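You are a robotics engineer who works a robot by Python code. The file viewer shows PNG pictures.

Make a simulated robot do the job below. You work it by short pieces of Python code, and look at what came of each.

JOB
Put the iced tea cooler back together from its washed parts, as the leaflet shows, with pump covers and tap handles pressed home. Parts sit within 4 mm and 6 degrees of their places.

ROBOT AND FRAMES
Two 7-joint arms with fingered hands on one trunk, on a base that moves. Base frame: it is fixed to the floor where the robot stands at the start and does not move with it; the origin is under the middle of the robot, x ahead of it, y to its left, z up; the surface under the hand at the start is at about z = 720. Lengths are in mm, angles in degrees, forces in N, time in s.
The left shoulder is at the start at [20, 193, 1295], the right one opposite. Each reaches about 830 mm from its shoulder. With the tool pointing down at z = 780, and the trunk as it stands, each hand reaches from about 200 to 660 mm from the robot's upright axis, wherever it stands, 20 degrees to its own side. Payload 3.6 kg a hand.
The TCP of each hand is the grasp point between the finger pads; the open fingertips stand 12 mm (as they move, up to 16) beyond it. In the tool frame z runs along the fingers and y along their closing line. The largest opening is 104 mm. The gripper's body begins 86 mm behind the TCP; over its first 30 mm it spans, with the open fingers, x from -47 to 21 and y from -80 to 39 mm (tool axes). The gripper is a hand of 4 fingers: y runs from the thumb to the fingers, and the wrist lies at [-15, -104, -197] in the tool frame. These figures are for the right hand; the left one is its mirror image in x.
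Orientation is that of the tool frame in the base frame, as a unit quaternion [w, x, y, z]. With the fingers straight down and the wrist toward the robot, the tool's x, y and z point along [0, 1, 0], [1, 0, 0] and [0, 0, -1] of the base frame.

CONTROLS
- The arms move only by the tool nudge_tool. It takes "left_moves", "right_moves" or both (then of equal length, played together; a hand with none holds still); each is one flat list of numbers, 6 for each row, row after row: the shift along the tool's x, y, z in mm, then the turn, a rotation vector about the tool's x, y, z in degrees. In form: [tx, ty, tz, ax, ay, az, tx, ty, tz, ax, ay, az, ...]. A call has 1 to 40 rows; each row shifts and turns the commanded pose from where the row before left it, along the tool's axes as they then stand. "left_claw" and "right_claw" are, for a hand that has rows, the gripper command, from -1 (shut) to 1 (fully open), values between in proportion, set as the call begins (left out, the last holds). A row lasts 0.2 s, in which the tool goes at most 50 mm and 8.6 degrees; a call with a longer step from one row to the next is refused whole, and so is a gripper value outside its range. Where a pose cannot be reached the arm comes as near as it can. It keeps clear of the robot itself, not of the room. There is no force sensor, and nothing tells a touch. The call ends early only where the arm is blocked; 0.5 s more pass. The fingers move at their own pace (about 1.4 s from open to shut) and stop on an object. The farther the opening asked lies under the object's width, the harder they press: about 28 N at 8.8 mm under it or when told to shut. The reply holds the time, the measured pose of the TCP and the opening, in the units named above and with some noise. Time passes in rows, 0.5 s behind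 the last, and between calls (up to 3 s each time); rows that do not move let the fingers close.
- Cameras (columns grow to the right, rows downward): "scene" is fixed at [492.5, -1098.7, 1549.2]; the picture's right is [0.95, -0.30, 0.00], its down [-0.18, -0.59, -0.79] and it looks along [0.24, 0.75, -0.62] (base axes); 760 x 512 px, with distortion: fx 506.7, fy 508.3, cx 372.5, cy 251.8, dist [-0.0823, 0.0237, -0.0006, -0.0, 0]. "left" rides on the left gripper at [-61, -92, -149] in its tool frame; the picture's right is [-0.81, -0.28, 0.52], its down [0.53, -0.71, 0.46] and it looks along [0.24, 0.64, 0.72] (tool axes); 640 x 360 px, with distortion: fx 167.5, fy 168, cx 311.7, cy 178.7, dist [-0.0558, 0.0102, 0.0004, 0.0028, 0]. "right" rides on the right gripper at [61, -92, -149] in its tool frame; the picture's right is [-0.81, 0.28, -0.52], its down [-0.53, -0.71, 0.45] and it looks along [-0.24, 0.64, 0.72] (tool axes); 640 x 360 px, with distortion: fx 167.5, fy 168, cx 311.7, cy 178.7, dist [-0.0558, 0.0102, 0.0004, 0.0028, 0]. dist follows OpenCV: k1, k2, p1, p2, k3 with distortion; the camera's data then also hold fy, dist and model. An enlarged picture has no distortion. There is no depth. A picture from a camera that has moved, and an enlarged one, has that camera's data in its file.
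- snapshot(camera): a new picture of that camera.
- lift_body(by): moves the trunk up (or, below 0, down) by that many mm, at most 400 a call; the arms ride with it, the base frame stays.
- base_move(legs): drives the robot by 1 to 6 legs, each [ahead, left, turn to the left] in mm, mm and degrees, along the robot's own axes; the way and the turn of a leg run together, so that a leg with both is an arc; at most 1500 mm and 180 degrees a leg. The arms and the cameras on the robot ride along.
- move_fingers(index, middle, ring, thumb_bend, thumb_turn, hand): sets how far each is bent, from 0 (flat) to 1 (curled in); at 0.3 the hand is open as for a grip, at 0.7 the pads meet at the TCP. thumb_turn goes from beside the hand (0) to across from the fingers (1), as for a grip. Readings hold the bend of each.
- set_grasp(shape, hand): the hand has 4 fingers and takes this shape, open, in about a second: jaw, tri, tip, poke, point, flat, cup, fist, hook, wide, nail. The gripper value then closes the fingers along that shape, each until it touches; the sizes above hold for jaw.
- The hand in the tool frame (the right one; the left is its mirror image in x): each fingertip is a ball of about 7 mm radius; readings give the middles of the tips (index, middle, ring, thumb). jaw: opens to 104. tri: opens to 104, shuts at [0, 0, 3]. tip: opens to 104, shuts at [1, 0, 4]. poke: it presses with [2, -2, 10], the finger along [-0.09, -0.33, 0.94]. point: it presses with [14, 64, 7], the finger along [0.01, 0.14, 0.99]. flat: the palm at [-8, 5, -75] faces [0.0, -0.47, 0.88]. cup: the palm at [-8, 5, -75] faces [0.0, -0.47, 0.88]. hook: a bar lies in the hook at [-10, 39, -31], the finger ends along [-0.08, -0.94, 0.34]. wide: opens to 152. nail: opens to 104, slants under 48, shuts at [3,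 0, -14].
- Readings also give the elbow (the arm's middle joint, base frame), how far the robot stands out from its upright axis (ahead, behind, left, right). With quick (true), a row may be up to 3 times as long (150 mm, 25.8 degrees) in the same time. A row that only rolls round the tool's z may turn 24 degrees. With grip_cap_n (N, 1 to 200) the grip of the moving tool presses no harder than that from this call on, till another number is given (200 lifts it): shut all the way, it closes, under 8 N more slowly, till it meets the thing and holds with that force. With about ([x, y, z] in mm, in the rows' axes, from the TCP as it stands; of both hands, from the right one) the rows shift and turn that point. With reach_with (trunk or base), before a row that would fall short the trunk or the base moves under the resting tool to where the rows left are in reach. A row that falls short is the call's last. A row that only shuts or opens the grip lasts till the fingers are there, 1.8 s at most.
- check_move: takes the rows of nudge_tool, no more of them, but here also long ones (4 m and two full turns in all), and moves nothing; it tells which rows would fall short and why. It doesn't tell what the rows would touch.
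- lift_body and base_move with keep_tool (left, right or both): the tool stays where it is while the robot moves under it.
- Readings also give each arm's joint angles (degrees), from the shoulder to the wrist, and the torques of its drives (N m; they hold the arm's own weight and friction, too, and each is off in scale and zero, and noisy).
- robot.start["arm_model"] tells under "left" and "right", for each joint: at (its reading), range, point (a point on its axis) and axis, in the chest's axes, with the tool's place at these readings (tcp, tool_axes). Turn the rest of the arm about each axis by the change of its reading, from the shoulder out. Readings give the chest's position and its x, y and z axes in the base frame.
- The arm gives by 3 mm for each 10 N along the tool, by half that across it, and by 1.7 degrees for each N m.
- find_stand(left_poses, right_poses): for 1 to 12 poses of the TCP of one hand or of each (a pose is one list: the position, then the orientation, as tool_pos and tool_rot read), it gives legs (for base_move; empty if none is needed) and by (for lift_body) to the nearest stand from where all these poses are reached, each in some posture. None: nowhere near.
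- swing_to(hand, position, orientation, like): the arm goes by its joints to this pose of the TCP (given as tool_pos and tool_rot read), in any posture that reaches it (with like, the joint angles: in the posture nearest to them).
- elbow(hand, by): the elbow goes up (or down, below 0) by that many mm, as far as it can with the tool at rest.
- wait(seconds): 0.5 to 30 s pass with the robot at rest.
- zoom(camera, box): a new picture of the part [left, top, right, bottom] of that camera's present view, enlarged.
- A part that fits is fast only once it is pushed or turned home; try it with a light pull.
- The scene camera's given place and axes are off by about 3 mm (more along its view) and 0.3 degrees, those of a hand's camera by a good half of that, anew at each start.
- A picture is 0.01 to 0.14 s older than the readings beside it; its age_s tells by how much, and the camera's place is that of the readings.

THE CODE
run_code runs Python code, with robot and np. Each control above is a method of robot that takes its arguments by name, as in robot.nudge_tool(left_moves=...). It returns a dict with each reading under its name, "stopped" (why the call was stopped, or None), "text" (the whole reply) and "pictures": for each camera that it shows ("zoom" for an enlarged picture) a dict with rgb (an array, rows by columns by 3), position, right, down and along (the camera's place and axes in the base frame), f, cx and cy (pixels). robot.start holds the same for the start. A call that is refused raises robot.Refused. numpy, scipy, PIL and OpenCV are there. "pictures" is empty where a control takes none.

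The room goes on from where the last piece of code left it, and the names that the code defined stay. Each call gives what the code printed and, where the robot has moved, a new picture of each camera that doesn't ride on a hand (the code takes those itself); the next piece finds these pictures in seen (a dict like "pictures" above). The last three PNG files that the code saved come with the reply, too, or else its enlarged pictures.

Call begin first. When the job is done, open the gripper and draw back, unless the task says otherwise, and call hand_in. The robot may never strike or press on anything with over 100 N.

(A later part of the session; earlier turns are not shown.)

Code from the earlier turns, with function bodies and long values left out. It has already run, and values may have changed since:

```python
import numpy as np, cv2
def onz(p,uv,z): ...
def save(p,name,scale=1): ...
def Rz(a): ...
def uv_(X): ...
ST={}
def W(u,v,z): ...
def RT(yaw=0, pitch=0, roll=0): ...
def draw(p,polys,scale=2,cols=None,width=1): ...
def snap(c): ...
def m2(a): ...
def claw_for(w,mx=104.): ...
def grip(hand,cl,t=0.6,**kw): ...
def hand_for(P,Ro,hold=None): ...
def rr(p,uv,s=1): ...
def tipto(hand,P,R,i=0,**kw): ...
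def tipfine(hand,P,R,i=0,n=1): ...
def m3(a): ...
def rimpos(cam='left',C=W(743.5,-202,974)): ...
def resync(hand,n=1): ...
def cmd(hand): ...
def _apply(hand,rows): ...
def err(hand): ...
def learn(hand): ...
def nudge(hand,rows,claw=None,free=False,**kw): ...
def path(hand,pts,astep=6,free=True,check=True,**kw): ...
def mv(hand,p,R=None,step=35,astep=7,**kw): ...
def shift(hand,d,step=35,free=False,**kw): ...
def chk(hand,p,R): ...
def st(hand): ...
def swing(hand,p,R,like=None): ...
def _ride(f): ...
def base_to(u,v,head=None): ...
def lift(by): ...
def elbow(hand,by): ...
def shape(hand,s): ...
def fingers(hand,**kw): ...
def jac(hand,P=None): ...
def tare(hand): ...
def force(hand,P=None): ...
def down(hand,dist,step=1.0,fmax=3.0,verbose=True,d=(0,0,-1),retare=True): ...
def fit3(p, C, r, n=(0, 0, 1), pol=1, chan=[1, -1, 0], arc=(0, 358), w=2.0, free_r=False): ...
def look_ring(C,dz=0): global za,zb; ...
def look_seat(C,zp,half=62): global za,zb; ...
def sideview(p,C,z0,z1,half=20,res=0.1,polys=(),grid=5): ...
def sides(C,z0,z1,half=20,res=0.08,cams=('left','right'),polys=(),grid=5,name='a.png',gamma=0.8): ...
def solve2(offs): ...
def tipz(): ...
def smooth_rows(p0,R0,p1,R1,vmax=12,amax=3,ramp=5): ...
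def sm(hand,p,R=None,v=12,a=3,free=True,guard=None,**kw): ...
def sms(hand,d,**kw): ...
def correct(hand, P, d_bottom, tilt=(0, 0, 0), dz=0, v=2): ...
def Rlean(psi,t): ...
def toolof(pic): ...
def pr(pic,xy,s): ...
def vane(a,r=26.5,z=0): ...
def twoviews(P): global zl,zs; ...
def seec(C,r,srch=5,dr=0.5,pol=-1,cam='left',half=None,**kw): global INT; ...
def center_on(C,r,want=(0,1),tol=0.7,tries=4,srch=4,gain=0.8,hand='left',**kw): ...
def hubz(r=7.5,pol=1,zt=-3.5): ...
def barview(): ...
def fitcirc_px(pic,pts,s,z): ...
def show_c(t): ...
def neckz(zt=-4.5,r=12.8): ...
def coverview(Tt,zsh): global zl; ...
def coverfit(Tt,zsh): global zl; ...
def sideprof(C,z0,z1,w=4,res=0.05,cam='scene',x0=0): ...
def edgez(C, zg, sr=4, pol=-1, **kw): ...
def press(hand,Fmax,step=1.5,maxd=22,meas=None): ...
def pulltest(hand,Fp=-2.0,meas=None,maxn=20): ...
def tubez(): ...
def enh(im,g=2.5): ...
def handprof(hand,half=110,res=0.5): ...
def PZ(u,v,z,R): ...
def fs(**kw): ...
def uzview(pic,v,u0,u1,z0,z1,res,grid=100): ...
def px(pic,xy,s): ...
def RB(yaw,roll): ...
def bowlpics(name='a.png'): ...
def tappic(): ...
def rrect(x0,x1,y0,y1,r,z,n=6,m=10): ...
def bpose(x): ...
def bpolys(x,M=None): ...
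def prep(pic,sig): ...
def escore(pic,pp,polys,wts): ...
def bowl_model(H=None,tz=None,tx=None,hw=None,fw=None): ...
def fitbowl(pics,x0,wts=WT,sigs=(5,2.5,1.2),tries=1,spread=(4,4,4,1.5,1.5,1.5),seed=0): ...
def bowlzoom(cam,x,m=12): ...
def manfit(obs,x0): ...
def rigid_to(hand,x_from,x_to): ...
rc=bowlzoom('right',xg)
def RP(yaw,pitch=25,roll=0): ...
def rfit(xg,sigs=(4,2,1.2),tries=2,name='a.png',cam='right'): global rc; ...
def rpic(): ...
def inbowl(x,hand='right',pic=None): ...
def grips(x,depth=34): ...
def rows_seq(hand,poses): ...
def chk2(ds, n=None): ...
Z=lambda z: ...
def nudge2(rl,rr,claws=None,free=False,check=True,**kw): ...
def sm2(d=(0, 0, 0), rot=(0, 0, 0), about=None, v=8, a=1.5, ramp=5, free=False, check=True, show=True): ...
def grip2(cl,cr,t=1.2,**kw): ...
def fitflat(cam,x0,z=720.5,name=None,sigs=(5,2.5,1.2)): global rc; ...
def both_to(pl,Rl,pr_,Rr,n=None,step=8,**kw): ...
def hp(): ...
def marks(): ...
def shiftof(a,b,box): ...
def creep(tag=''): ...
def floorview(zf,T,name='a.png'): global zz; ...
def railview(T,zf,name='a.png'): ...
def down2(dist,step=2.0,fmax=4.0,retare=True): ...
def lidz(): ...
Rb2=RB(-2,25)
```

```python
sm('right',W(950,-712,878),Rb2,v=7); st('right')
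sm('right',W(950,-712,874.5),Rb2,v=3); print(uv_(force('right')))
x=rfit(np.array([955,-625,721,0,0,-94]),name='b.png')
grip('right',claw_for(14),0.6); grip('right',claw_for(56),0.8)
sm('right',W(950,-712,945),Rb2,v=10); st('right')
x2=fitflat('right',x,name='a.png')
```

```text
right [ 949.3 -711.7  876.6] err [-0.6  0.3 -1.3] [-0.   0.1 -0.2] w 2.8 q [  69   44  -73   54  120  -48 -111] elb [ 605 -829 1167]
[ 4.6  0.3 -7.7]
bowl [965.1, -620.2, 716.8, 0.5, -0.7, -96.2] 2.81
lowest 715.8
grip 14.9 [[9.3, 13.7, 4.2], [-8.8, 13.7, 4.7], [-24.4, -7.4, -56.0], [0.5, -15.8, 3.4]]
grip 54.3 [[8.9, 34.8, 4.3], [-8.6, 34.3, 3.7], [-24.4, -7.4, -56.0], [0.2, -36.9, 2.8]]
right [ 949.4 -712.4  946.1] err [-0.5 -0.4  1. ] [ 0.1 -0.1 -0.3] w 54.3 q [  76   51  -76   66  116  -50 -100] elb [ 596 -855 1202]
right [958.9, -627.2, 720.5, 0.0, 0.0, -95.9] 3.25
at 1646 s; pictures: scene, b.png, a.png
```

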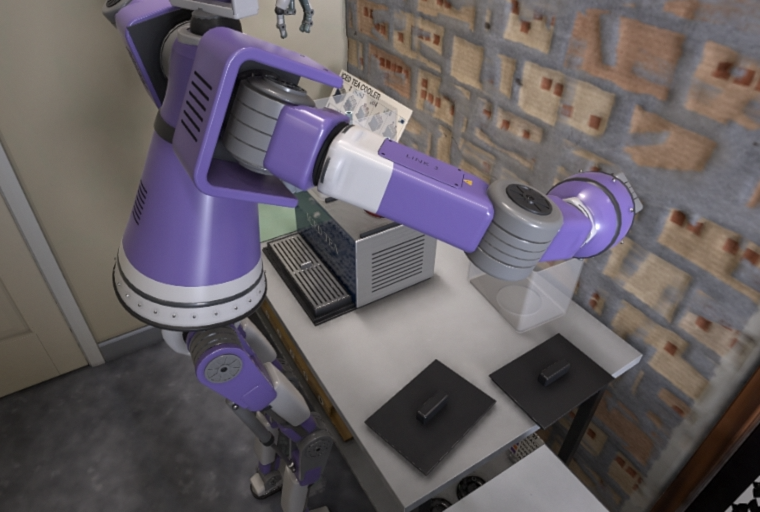

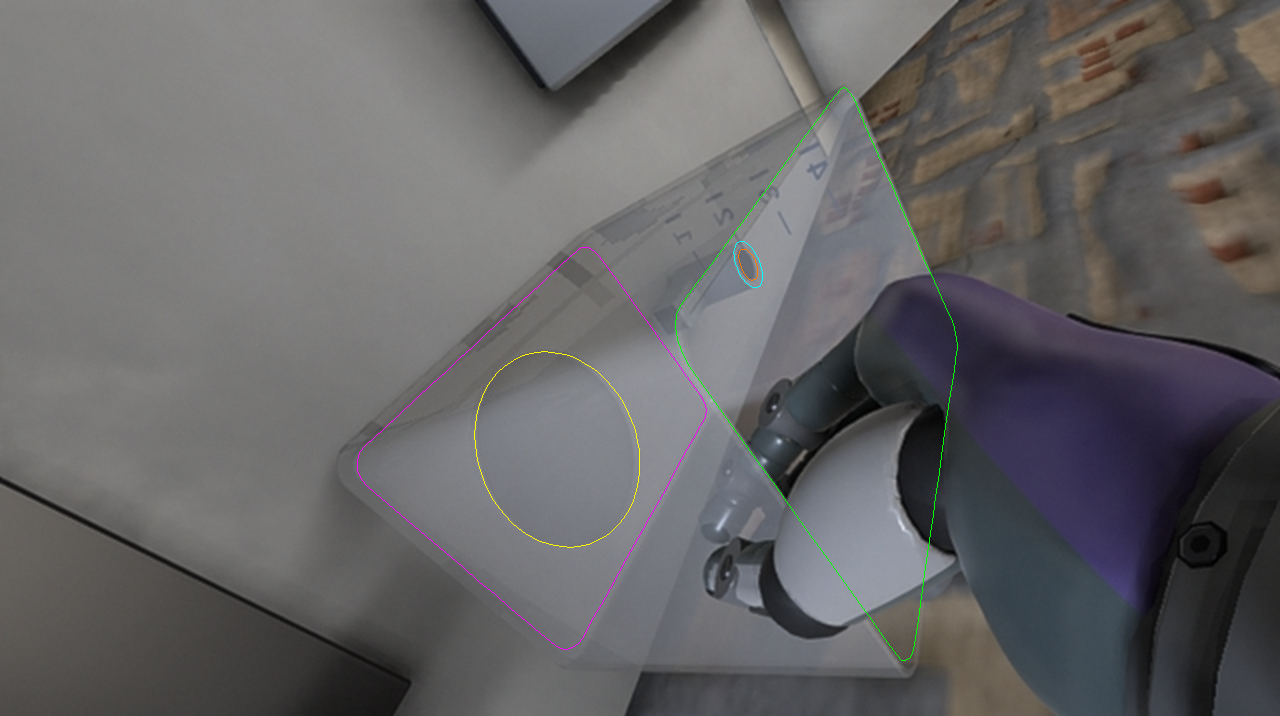

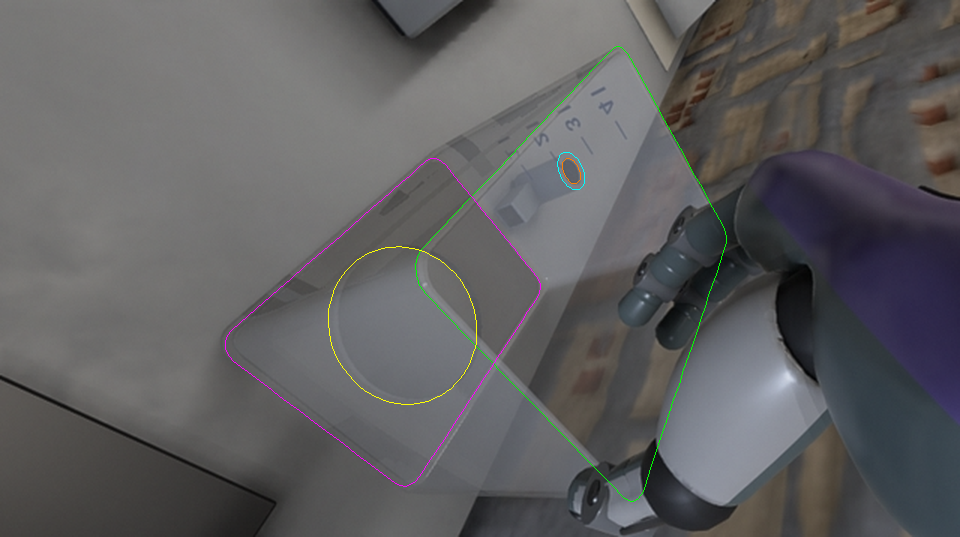

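```python
C,Rb=bpose(x2); Cc=uv_(C+Rb@np.array([-15.5,0,0])); print(Cc)
Ri=RT(-6,-8)
print(chk('right',W(Cc[0],Cc[1],846),Ri))
sm('right',W(930,-660,975),RB(-40,12),v=12,a=4); st('right')
sm('right',W(Cc[0]-15,Cc[1],965),Ri,v=12,a=4); st('right')
shape('right','wide'); grip('right',0.1,0.8,grip_cap_n=14)
x2=fitflat('right',x2,name='a.png'); print(ST['right_bend'])
```

```text
[ 960.5 -611.8  720.5]
every row is in reach
right fingertips at the last pose, as now bent (base frame): [[1109.0, -357.0, 838.0], [1111.0, -375.0, 838.0], [1081.0, -395.0, 903.0], [1041.0, -375.0, 849.0]]
right [ 928.5 -658.9  975.7] err [-1.3  1.   0.6] [-0.   0.2  0.2] w 54.4 q [ 88  54 -91  89  80 -39 -17] elb [ 600 -867 1241]
right [ 944.1 -611.   965.7] err [-1.3  0.7  0.6] [-0.   0.   0.1] w 54.4 q [ 87  39 -88  85  54 -65  60] elb [ 652 -803 1227]
grip 82.7 [[5.9, 49.0, 4.4], [-10.7, 48.3, 4.1], [-26.7, 49.7, -0.4], [0.1, -50.1, 3.4]]
right [959.0, -623.6, 720.5, 0.0, 0.0, -96.2] 3.58
[0.38, 0.38, 0.38, 0.39, 0.99]
at 1657 s; pictures: scene, a.png
```

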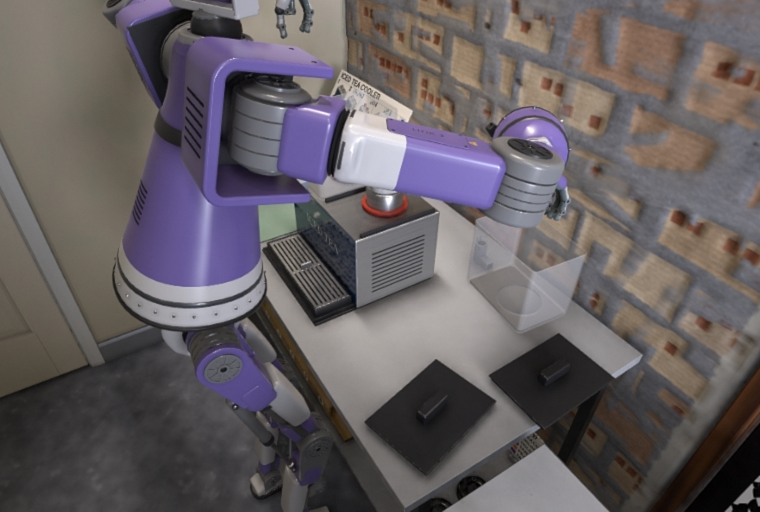

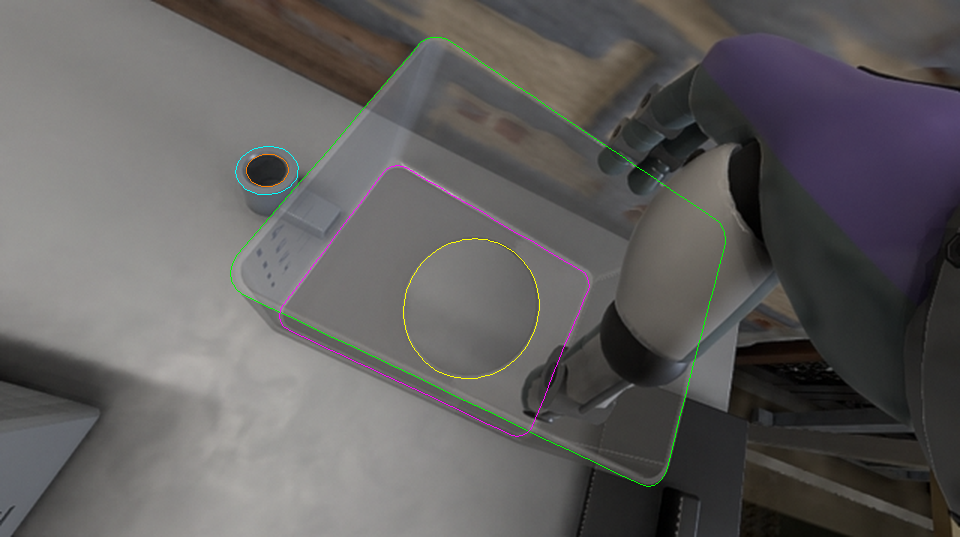

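```python
C,Rb=bpose(x2); Cc=uv_(C+Rb@np.array([-15.5,0,0])); print(Cc)
P0=np.array([Cc[0]-1,Cc[1]+4])
sm('right',W(P0[0],P0[1],925),Ri,v=10)
sm('right',W(P0[0],P0[1],880),Ri,v=6); st('right')
down('right',30,step=6,fmax=4)
x=fitflat('right',x2,name='a.png')
for c in (0.4,0.55,0.65):
    grip('right',c,0.6); print(uv_(err('right')[0]))
x=fitflat('right',x,name='b.png')
```

```text
[ 960.7 -608.1  720.5]
right [ 957.2 -604.8  881.3] err [-2.4 -0.6  1.2] [-0.   0.   0.1] w 82.7 q [ 80  32 -91  71  50 -55  59] elb [ 658 -772 1187]
  cmd z 874.1 z 874.3 err [-1.1  0.6  0.2] F [-0.1  0.3 -0.3]
  cmd z 868.1 z 867.8 err [-1.1 -0.1 -0.3] F [ 1.1  0.1 -1. ]
  cmd z 862.1 z 862.9 err [-0.4 -0.9  0.8] F [ 0.6  0.4 -1.2]
  cmd z 856.1 z 855.6 err [ 0.5  1.  -0.5] F [ 0.6  0.6 -0.4]
  cmd z 850.1 z 847.9 err [-0.6 -1.1 -2.2] F [ 0.6  0.3 -0.6]
right [963.4, -626.6, 720.5, 0.0, 0.0, -95.5] 3.45
grip 101.4 [[5.8, 59.5, 2.9], [-11.5, 60.3, 2.9], [-27.1, 60.8, -1.3], [0.7, -56.2, 1.3]]
[-0.3 -0.7 -2.4]
grip 105.8 [[5.9, 64.2, -1.0], [-10.0, 60.4, 2.2], [-28.5, 66.1, -3.8], [-3.0, -56.9, 1.9]]
[ 0.7  0.9 -1.3]
grip 108.8 [[6.1, 69.3, -3.0], [-10.8, 63.9, -0.3], [-28.0, 70.0, -6.2], [-2.7, -55.9, 1.9]]
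[ 0.4  0.8 -0.4]
right [968.2, -626.4, 720.5, 0.0, 0.0, -91.1] 3.76
at 1680 s; pictures: scene, a.png, b.png
```

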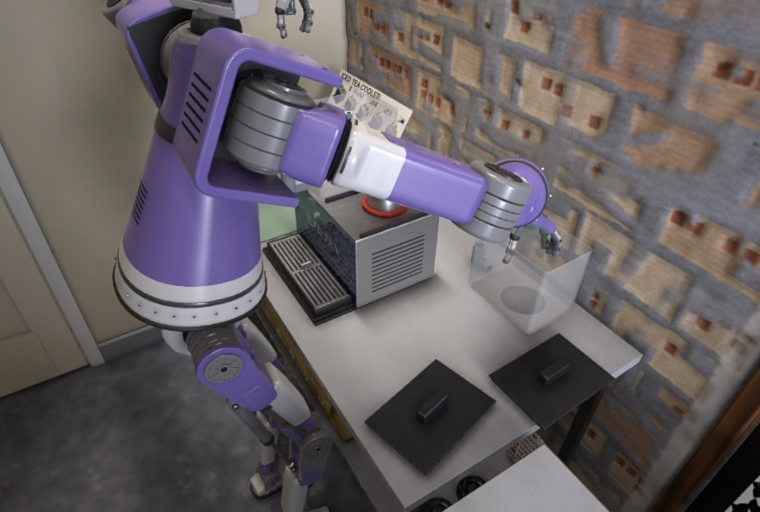

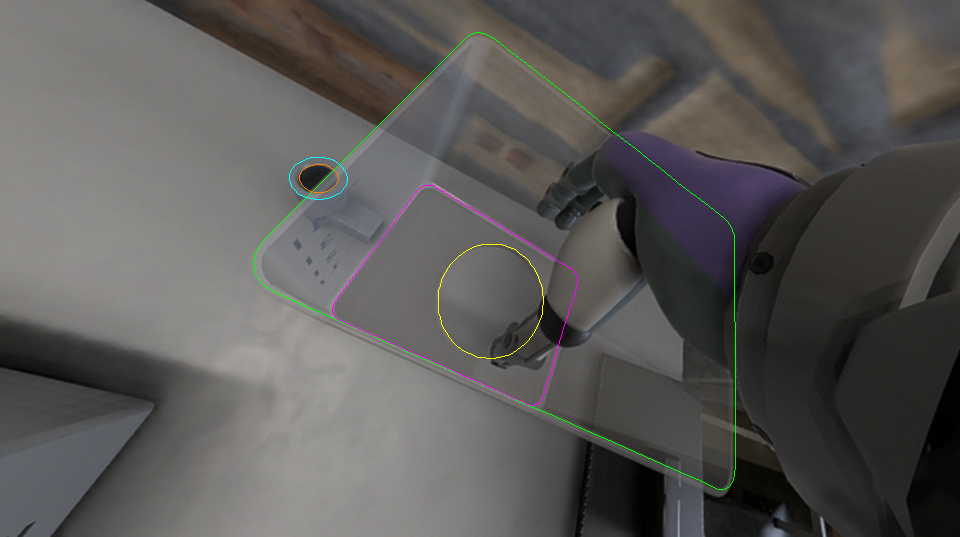

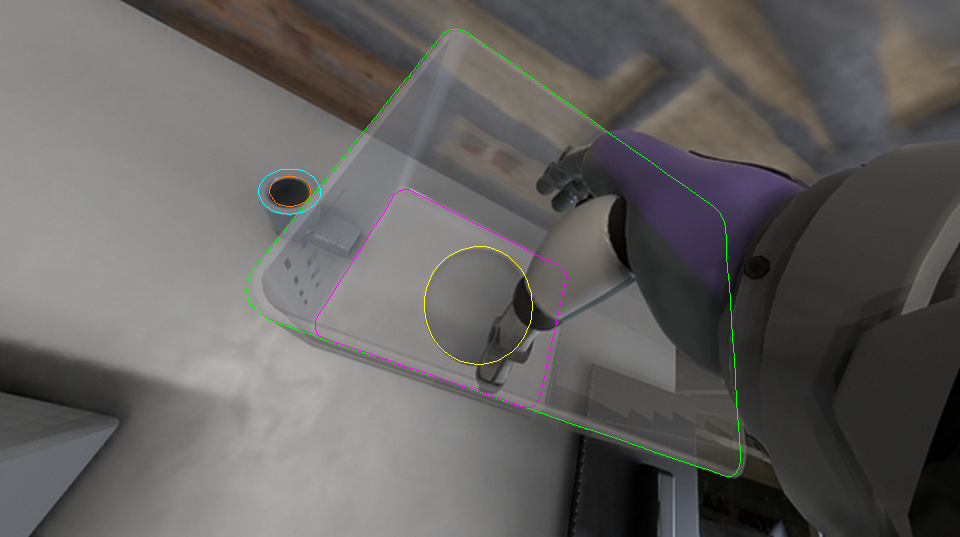

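```python
def rot2(a): a=np.radians(a); return np.array([[np.cos(a),-np.sin(a)],[np.sin(a),np.cos(a)]])
def dens(P,n=25): P=np.array(P,float); return np.vstack([P[i]+(P[(i+1)%len(P)]-P[i])*t for i in range(len(P)) for t in np.linspace(0,1,n,endpoint=False)])
BO=np.vstack([dens([(-105,-75),(105,-75),(105,75),(-105,75)]),np.array([(-149.5+16*np.cos(t),16*np.sin(t)) for t in np.linspace(0,6.28,16)])])
# measure obstacles in the present frame
r=snap('right')
OB={'cooler':dens([(615,-455),(833,-455),(833,-130),(615,-130)],80),'lid2':dens([(745,-760),(956,-754),(959,-904),(749,-910)],60),'lid1':dens([(482,-724),(519,-868),(722,-815),(685,-671)],60),'wall':np.array([(1066,v) for v in range(-900,-200,4)])}
save(draw(r,[np.array([W(u,v,z_) for u,v in OB[k]]) for k,z_ in (('cooler',720),('lid2',735),('lid1',735),('wall',720))],2),'a.png')
WP=np.array([(968,-611,-91),(930,-612,-85),(905,-615,-60),(880,-612,-35),(830,-590,-10),(780,-570,0),(728,-566,0)],float)
for i in range(len(WP)-1):
    m={k:1e9 for k in OB}
    for t in np.linspace(0,1,8):
        w=WP[i]+(WP[i+1]-WP[i])*t; B=BO@rot2(w[2]).T+w[:2]
        for k in OB: m[k]=min(m[k],np.linalg.norm(B[:,None]-OB[k][None],axis=2).min())
    print(i,{k:round(v) for k,v in m.items()})
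```

```text
0 {'cooler': 60, 'lid2': 33, 'lid1': 161, 'wall': 21}
1 {'cooler': 11, 'lid2': 12, 'lid1': 144, 'wall': 44}
2 {'cooler': 15, 'lid2': 12, 'lid1': 88, 'wall': 44}
3 {'cooler': 35, 'lid2': 21, 'lid1': 38, 'wall': 57}
4 {'cooler': 40, 'lid2': 73, 'lid1': 26, 'wall': 120}
5 {'cooler': 36, 'lid2': 111, 'lid1': 26, 'wall': 181}
at 1682 s; pictures: a.png
```

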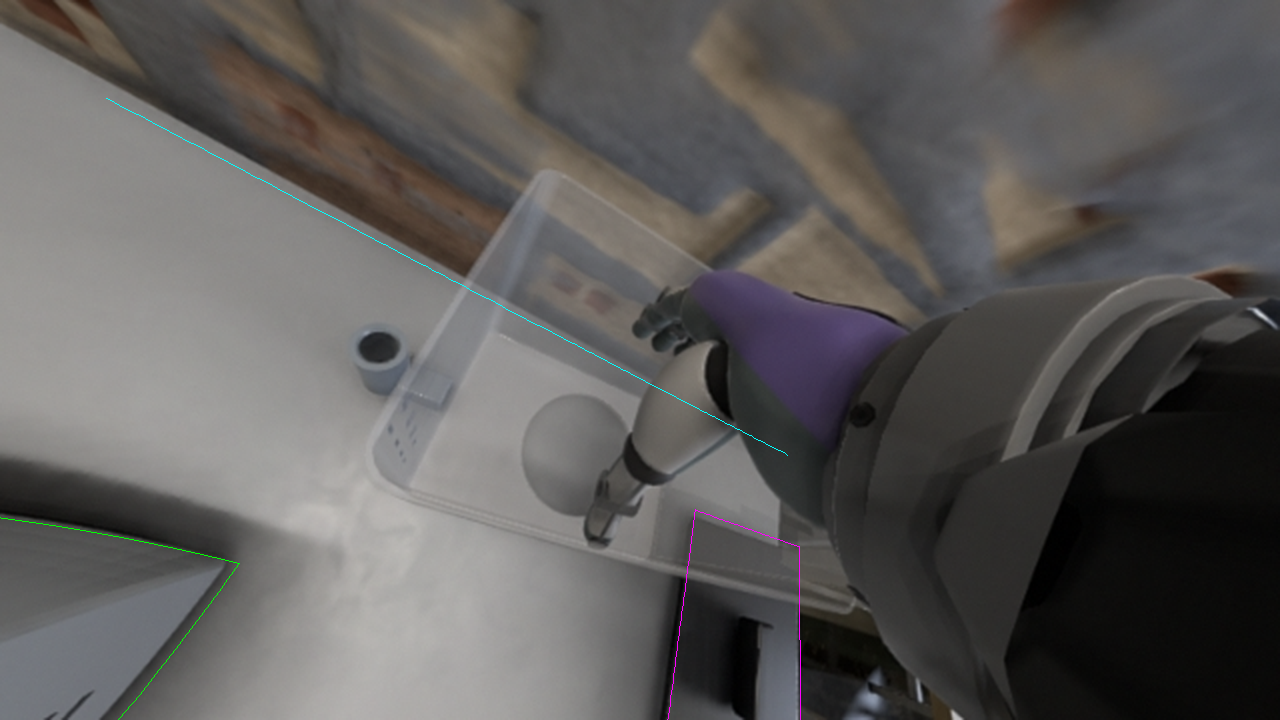

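```python
WP=np.array([(968,-611,-91),(930,-611,-85),(920,-612,-60),(905,-608,-35),(840,-590,-10),(780,-570,0),(728,-566,0)],float)
def clear(w):
    B=BO@rot2(w[2]).T+w[:2]; return {k:round(np.linalg.norm(B[:,None]-OB[k][None],axis=2).min()) for k in OB}
def cen(x): C,Rb=bpose(x); c=uv_(C+Rb@np.array([-15.5,0,0])); return np.array([c[0],c[1],x[5]])
def hole(w): h=np.array(w[:2])+rot2(w[2])@np.array([15.5,0]); return np.array([h[0],h[1],720.5,0,0,w[2]])
def slide(x,w,v=6,a=1.5,name='a.png',cam='right'):
    c=cen(x); p,R=cmd('right'); pu=uv_(p); d=w[2]-c[2]
    q=np.array(w[:2])+rot2(d)@(pu[:2]-c[:2]); Pn=W(q[0],q[1],pu[2]); Rn=Rz(d)@R
    t=chk('right',Pn,Rn); assert 'every row is in reach' in t,t
    sm('right',Pn,Rn,v=v,a=a); st('right')
    x=fitflat(cam,hole(w),name=name); print('centre',np.round(cen(x),1),clear(cen(x))); return x
x=slide(x,WP[1],name='a.png'); x=slide(x,WP[2],name='b.png')
```

```text
right [ 919.  -606.5  849.1] err [-1.2 -1.1 -0.9] [-0.1 -0.1  0.1] w 110.5 q [ 77  36 -93  79  45 -50  60] elb [ 640 -792 1175]
right [933.8, -631.5, 720.5, 0.0, 0.0, -80.8] 3.45
centre [ 931.3 -616.2  -80.8] {'cooler': 60, 'lid2': 24, 'lid1': 168, 'wall': 44}
right [ 905.6 -606.5  849.2] err [-0.1 -0.6 -0.8] [-0.2 -0.  -0.1] w 110.4 q [ 78  40 -96  80  56 -41  35] elb [ 632 -809 1182]
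right [928.0, -627.9, 720.5, 0.0, 0.0, -59.3] 3.18
centre [ 920.  -614.6  -59.3] {'cooler': 17, 'lid2': 12, 'lid1': 156, 'wall': 28}
at 1695 s; pictures: scene, a.png, b.png
```

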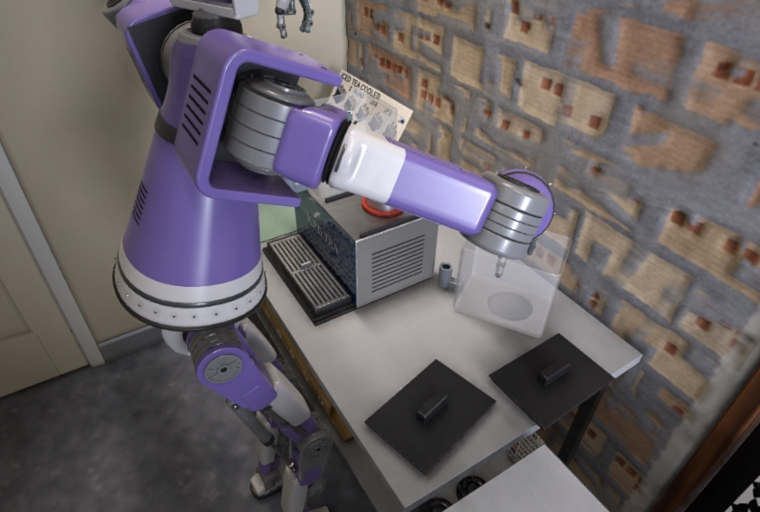

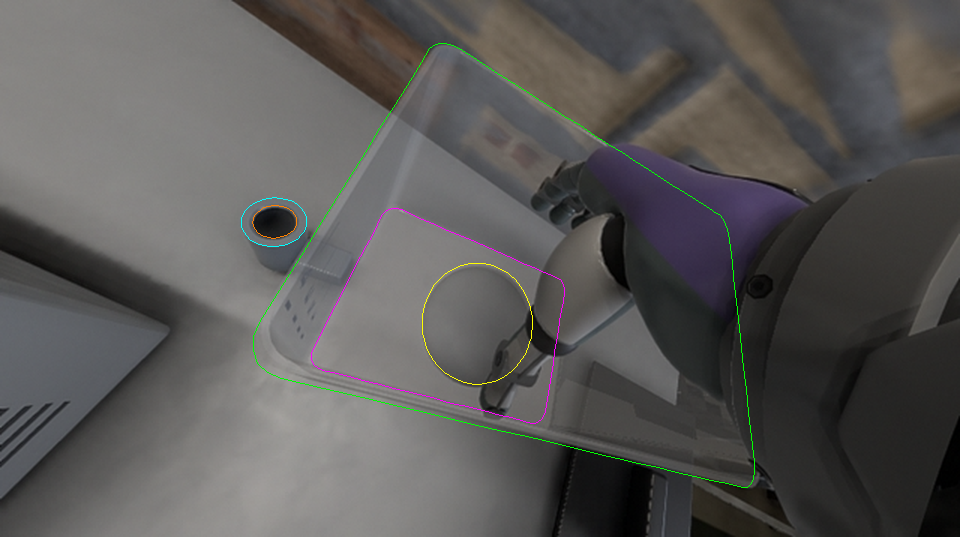

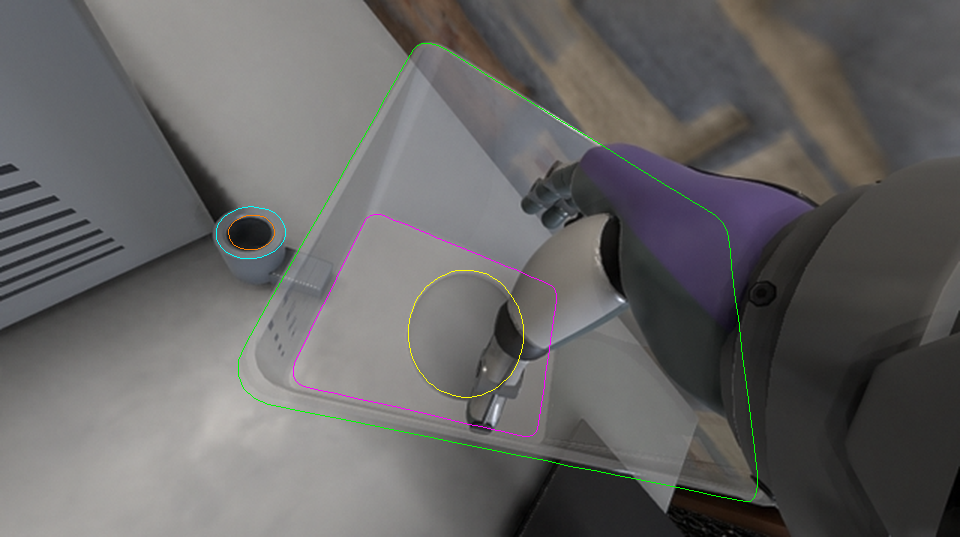

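```python
print(ST['right_fingertips'],ST['right_bend'])
x=slide(x,WP[3],name='a.png'); print(ST['right_fingertips'],ST['right_bend'])
x=slide(x,WP[4],name='b.png'); print(ST['right_fingertips'],ST['right_bend'])
```

```text
[[6.1, 69.3, -3.0], [-10.6, 69.8, -2.0], [-28.0, 70.0, -6.2], [-0.3, -53.6, 2.4]] [0.25, 0.24, 0.23, 0.32, 0.92]
right [ 888.7 -605.6  850.1] err [0.3 0.3 0.1] [ 0.2  0.1 -0.2] w 110.4 q [ 79  41 -98  78  81 -36  -8] elb [ 629 -815 1191]
right [919.6, -617.1, 720.5, 0.0, 0.0, -31.6] 2.97
centre [ 906.4 -609.   -31.6] {'cooler': 42, 'lid2': 26, 'lid1': 107, 'wall': 31}
[[6.1, 69.3, -3.0], [-9.9, 69.1, -2.2], [-28.0, 70.0, -6.2], [-5.3, -56.4, 0.9]] [0.25, 0.24, 0.23, 0.32, 0.97]
right [ 821.9 -595.1  850. ] err [-0.3 -1.3  0. ] [0.2 0.1 0.1] w 110.0 q [ 78  47 -98  89  88 -38 -30] elb [ 612 -839 1191]
right [857.3, -596.8, 720.5, 0.0, 0.0, -7.6] 2.68
centre [ 842.  -594.7   -7.6] {'cooler': 51, 'lid2': 72, 'lid1': 46, 'wall': 110}
[[6.1, 69.3, -3.0], [-10.6, 69.1, -2.3], [-28.0, 70.0, -6.2], [-4.7, -58.4, 1.1]] [0.25, 0.25, 0.23, 0.32, 1.0]
at 1710 s; pictures: scene, a.png, b.png
```

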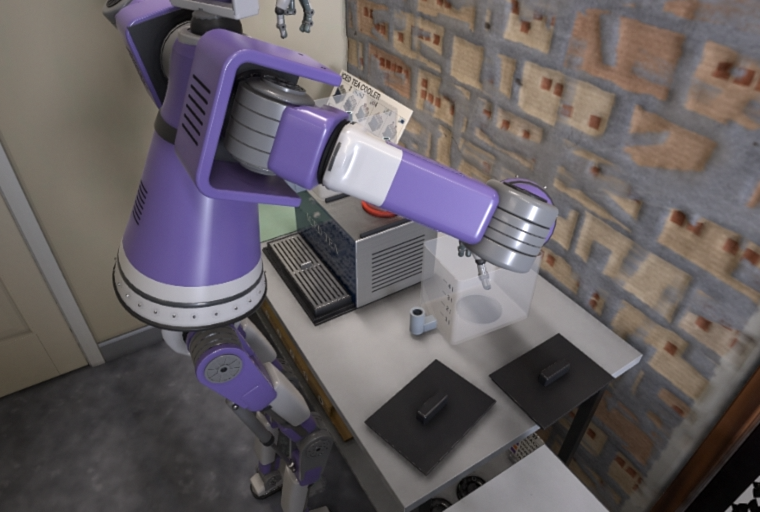

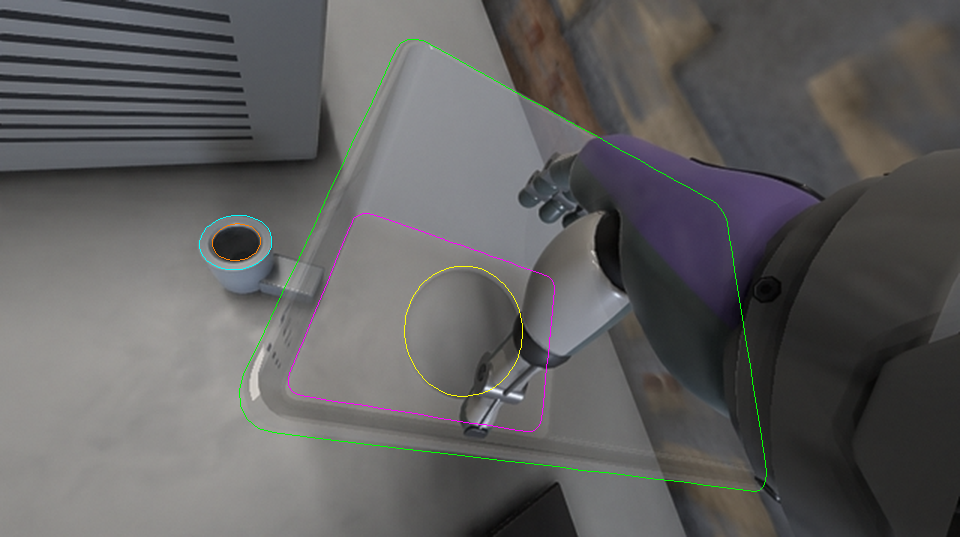

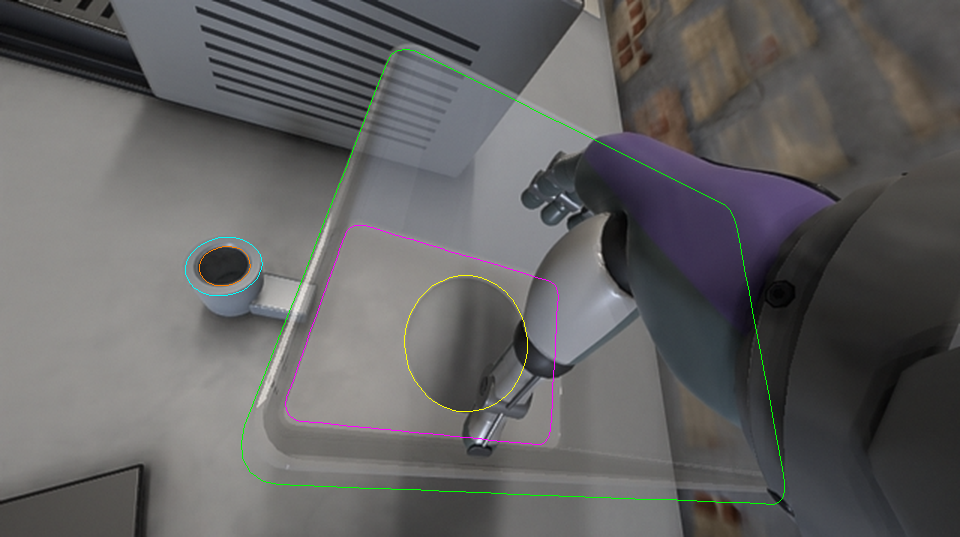

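```python
x=slide(x,WP[5],name='a.png')
x=slide(x,np.array([730,-568,0.]),name='b.png')
```

```text
right [ 758.9 -571.2  850.8] err [-1.2  0.5  0.8] [-0.3  0.   0.1] w 114.7 q [  78   50 -102  102   79  -37  -23] elb [ 600 -851 1198]
right [803.0, -566.5, 720.5, 0.0, 0.0, -0.4] 1.38
centre [ 787.5 -566.4   -0.4] {'cooler': 36, 'lid2': 114, 'lid1': 31, 'wall': 173}
right [ 704.3 -573.7  850.8] err [ 1.6 -0.2  0.7] [-0.3  0.1  0.1] w 128.8 q [  75   56 -103  114   66  -37  -13] elb [ 573 -871 1197]
right [744.0, -561.2, 720.5, 0.0, 0.0, 4.2] 1.44
centre [ 728.5 -562.4    4.2] {'cooler': 25, 'lid2': 123, 'lid1': 30, 'wall': 227}
at 1718 s; pictures: scene, a.png, b.png
```

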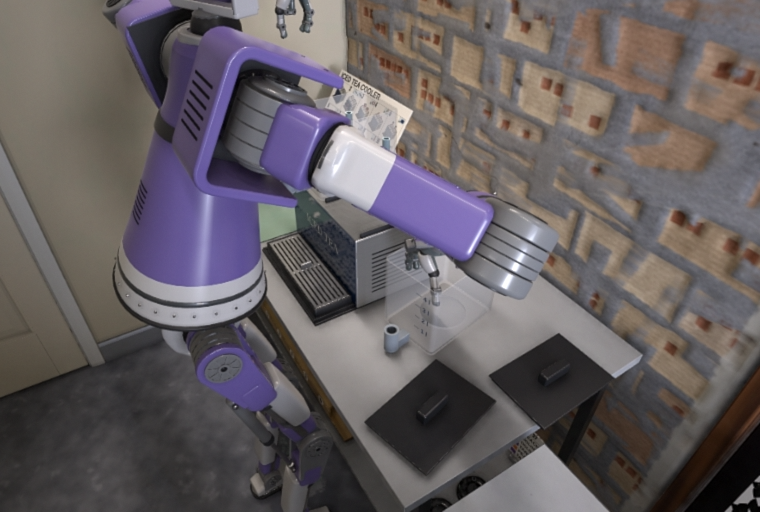

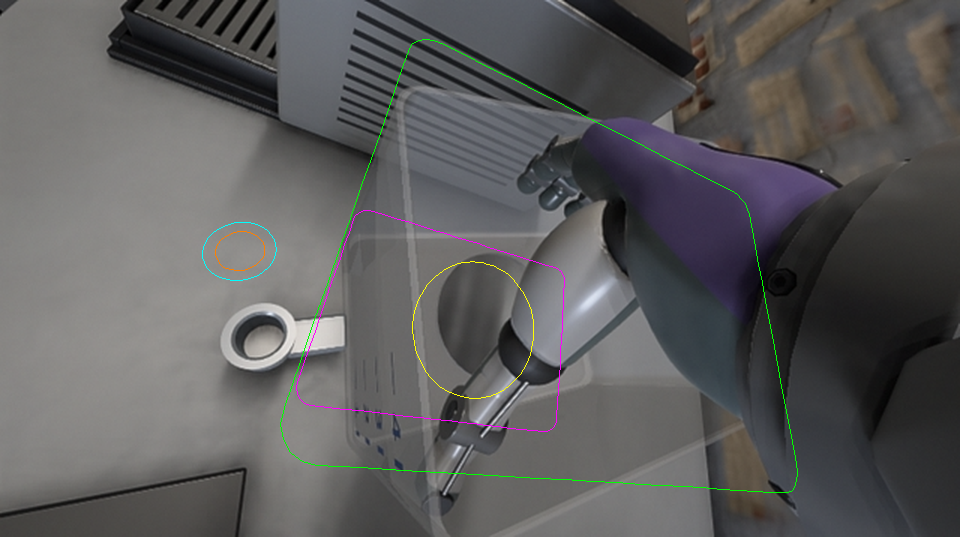

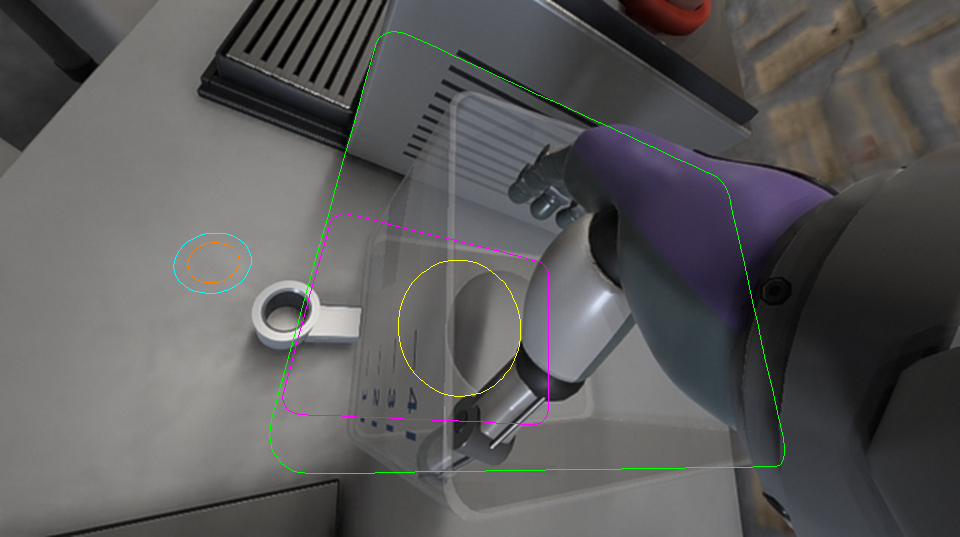

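```python
tp=uv_(onz(rc,(286/1.5,311/1.5),781.5)); print('tap',tp)
a=uv_(onz(rc,(372/1.5,236/1.5),721)); b=uv_(onz(rc,(350/1.5,440/1.5),721)); print(a,b)
best=None
for yw in (6,10,14,18):
    h=tp[:2]+rot2(yw)@np.array([165,0]); xx=fitflat('right',[h[0],h[1],720.5,0,0,yw],name='a.png',sigs=(3,1.5))
xs=fitflat('scene',xx,name='b.png')
print(ST['right_fingertips'],ST['right_bend'])
```

```text
tap [ 619.  -589.4  781.5]
[ 655.4 -511.   721. ] [ 679.5 -650.3  721. ]
right [781.4, -559.9, 720.5, 0.0, 0.0, 10.1] 3.04
right [781.4, -560.0, 720.5, 0.0, 0.0, 10.1] 2.98
right [778.7, -547.9, 720.5, 0.0, 0.0, 14.4] 2.66
right [775.5, -538.0, 720.5, 0.0, 0.0, 18.1] 2.44
scene [789.4, -551.2, 720.5, 0.0, 0.0, 10.8] 2.59
[[5.8, 69.2, -3.3], [-11.3, 68.5, -2.0], [-28.0, 70.0, -6.2], [1.5, -71.5, -4.7]] [0.25, 0.25, 0.23, 0.02, 1.0]
at 1718 s; pictures: a.png, b.png
```

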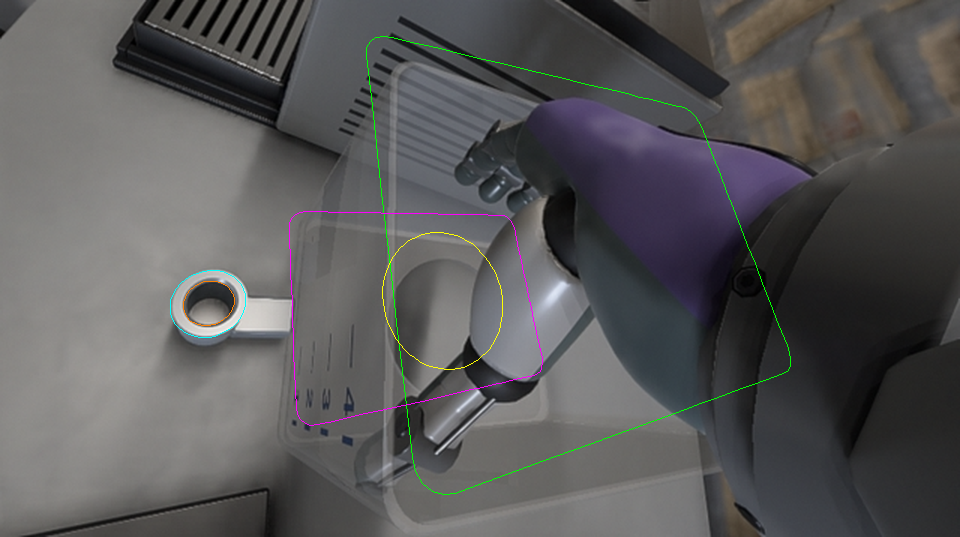

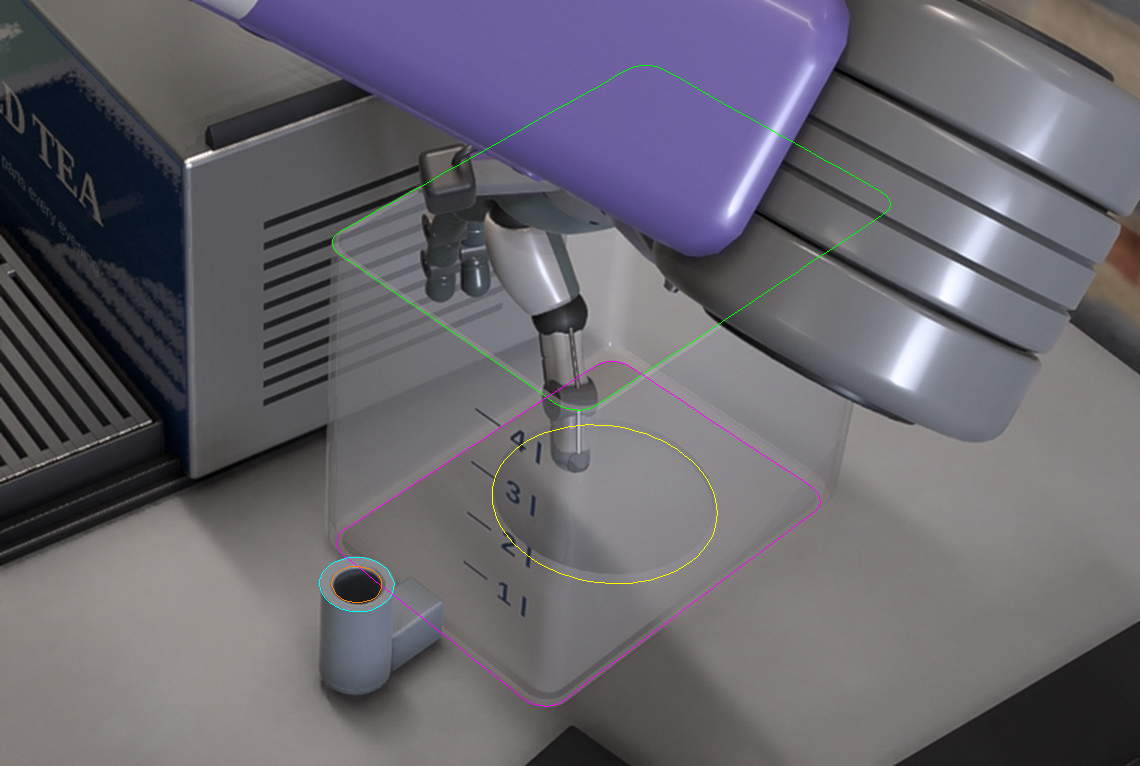

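```python
x2=np.array([781.4,-560,720.5,0,0,10.1])
grip('right',0.4,0.6); grip('right',0.0,0.8)
p,R=cmd('right'); sm('right',p+W(15,0,10),R,v=5)
p,R=cmd('right'); sm('right',p+Z(110),R,v=10); st('right')
x2=fitflat('right',x2,name='a.png')
```

```text
grip 115.1 [[5.8, 68.9, -3.9], [-11.0, 69.4, -2.1], [-28.0, 70.0, -6.2], [-2.0, -83.9, -16.0]]
grip 127.7 [[6.0, 70.4, -4.0], [-11.0, 69.4, -2.1], [-28.0, 70.0, -6.2], [1.0, -72.6, -5.9]]
right [ 718.6 -573.4  972.2] err [0.7 0.1 1.8] [-0.2  0.   0.1] w 125.6 q [ 90  61 -98 124  80 -50 -13] elb [ 569 -891 1252]
right [776.5, -566.6, 720.5, 0.0, 0.0, 16.8] 1.74
at 1739 s; pictures: scene, a.png
```

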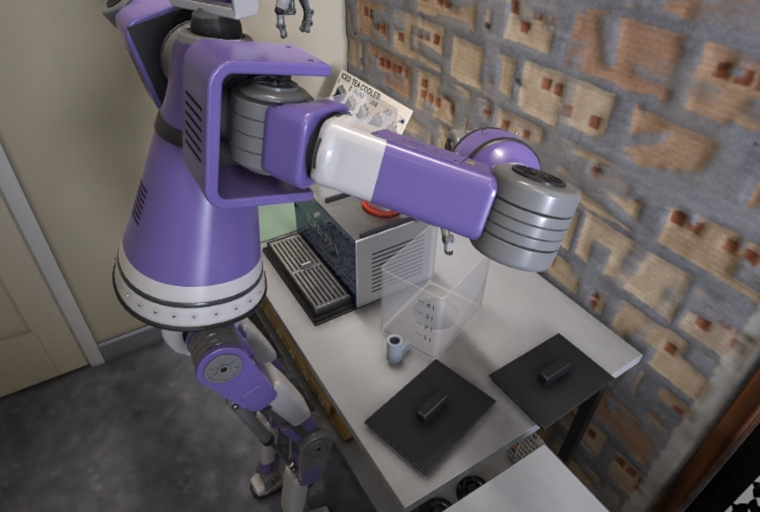

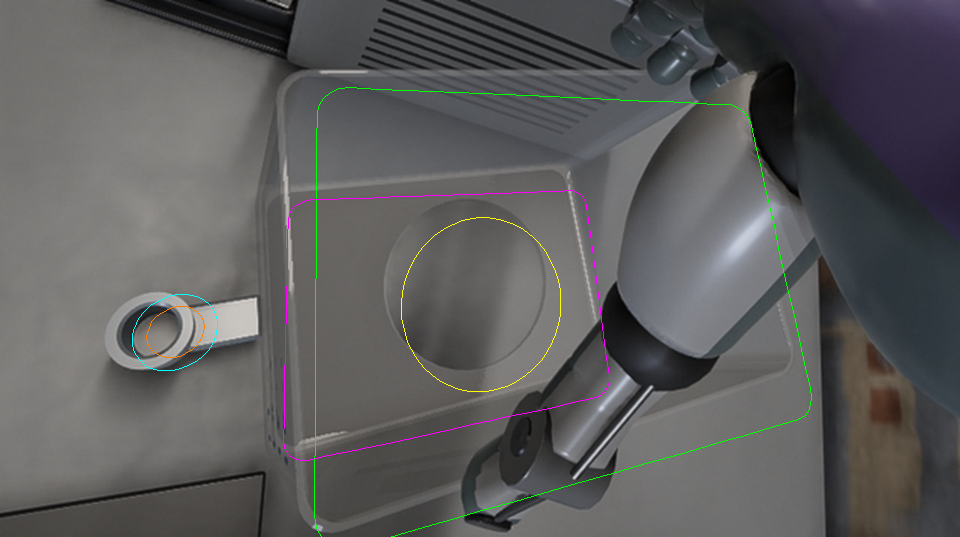

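```python
tp=uv_(onz(rc,(150/1.5,331/1.5),781.5)); hh=uv_(onz(rc,(464/1.5,284/1.5),724)); print(tp,hh,np.degrees(np.arctan2(hh[1]-tp[1],hh[0]-tp[0])))
shape('right','tri'); grip('right',claw_for(52),0.8,grip_cap_n=14)
yw=np.degrees(np.arctan2(hh[1]-tp[1],hh[0]-tp[0]))
x2=fitflat('right',[hh[0],hh[1],720.5,0,0,yw],name='a.png',sigs=(3,1.5)); print(clear(cen(x2)))
xs=fitflat('scene',x2+np.array([8,9,0,0,0,0.5]),name='b.png')
```

```text
[ 608.7 -615.7  781.5] [ 759.8 -559.6  724. ] 20.37884989885623
grip 51.4 [[9.0, 33.4, 4.3], [-9.0, 33.3, 4.2], [-25.0, -7.0, -55.4], [0.2, -34.6, 2.8]]
right [762.6, -554.9, 720.5, 0.0, 0.0, 20.8] 3.77
{'cooler': 1, 'lid2': 110, 'lid1': 5, 'wall': 193}
scene [770.5, -548.2, 720.5, 0.0, 0.0, 21.8] 2.96
at 1744 s; pictures: scene, a.png, b.png
```

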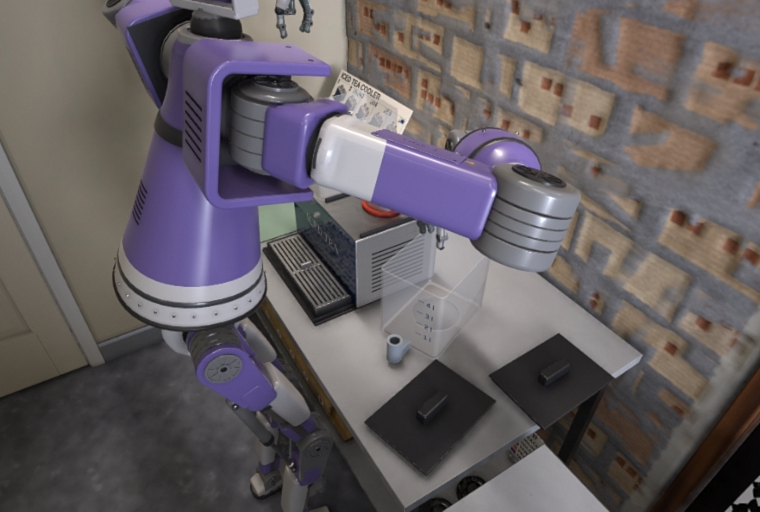

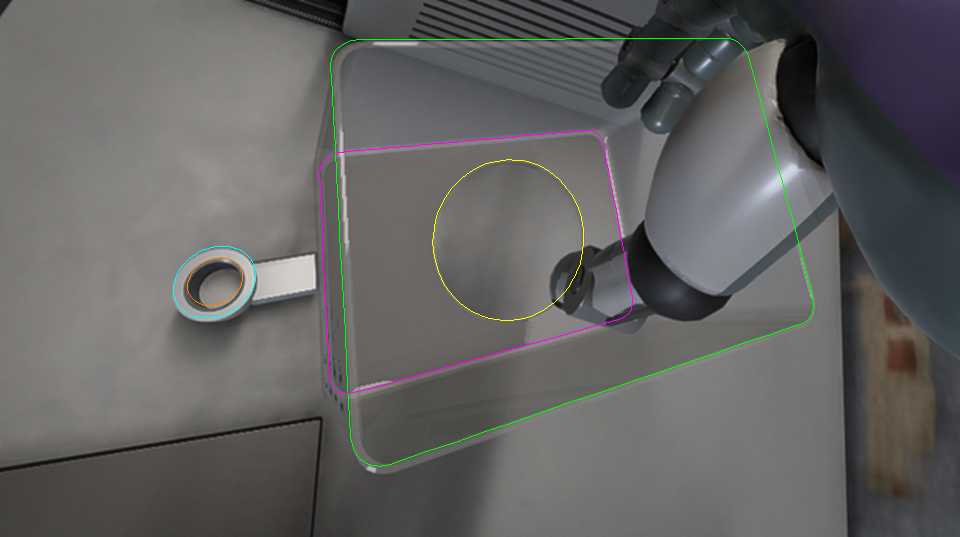

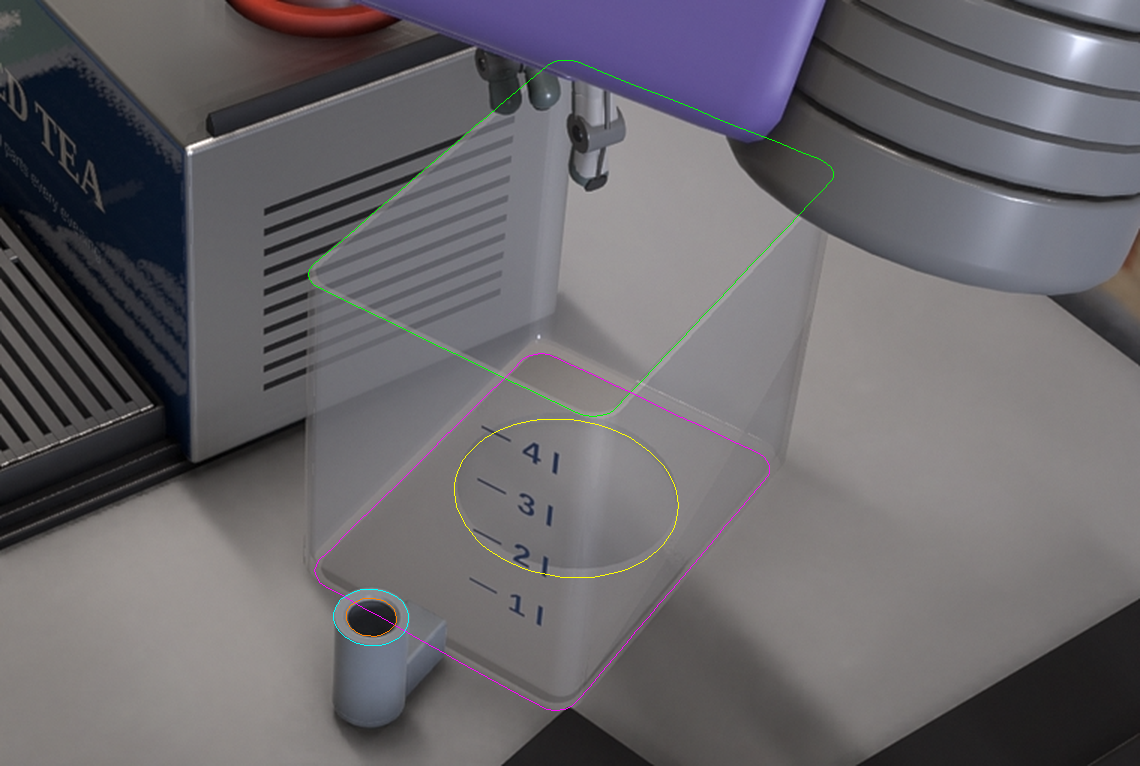

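```python
sm('right',W(800,-560,990),RT(45),v=15,a=4)
sm('right',W(880,-540,990),RT(21),v=15,a=4); st('right')
base_to(250,-450); st('right'); st('left')
(pl,Rl),(pr_,Rr)=grips(x2,37); print(uv_(pl),uv_(pr_))
sm('right',pr_+Z(95),Rr,v=12); st('right')
x2=fitflat('right',x2,name='a.png')
print(chk('left',pl+Z(100),Rl))
```

```text
right [ 878.9 -540.5  990.2] err [-1.  -0.5  0.2] [-0.1  0.2 -0.2] w 51.4 q [ 86  45 -88 107  48 -58  51] elb [ 630 -828 1227]
base [ 253.  -451.5] 13.8
right [ 753.3 -550.5  991.8] err [-1.  -0.5  0.2] [-0.1  0.2 -0.2] w 51.4 q [ 86  45 -88 107  48 -58  51] elb [ 506 -842 1224]
left [ 577.4  -25.9 1231.8] err [ 1.1 -1.   1.4] [-0.2  0.1 -0.2] w 50.9 q [113 101 -70 127  81 -89  43] elb [ 239   55 1296]
[ 650.8 -597.5  868. ] [ 844.3 -523.8  868. ]
right [ 843.1 -526.5  962.7] err [-0.9 -2.  -0.2] [-0.1  0.3 -0.1] w 51.4 q [ 85  30 -87  79  54 -51  38] elb [ 547 -772 1210]
right [763.6, -557.0, 720.5, 0.0, 0.0, 22.4] 1.58
left hand would fall short: row 4, 5, 6 (row 4: joint 4 at its end (1 is at the shoulder); short by 35.0 mm and 0.0 degrees; another posture of the arm reaches the last pose; with reach_with the robot looks for a place from which the rows are in reach)
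left fingertips at the last pose, as now bent (base frame): [[806.0, -420.0, 967.0], [796.0, -406.0, 967.0], [753.0, -415.0, 1026.0], [745.0, -451.0, 968.0]]
at 1755 s; pictures: scene, a.png
```

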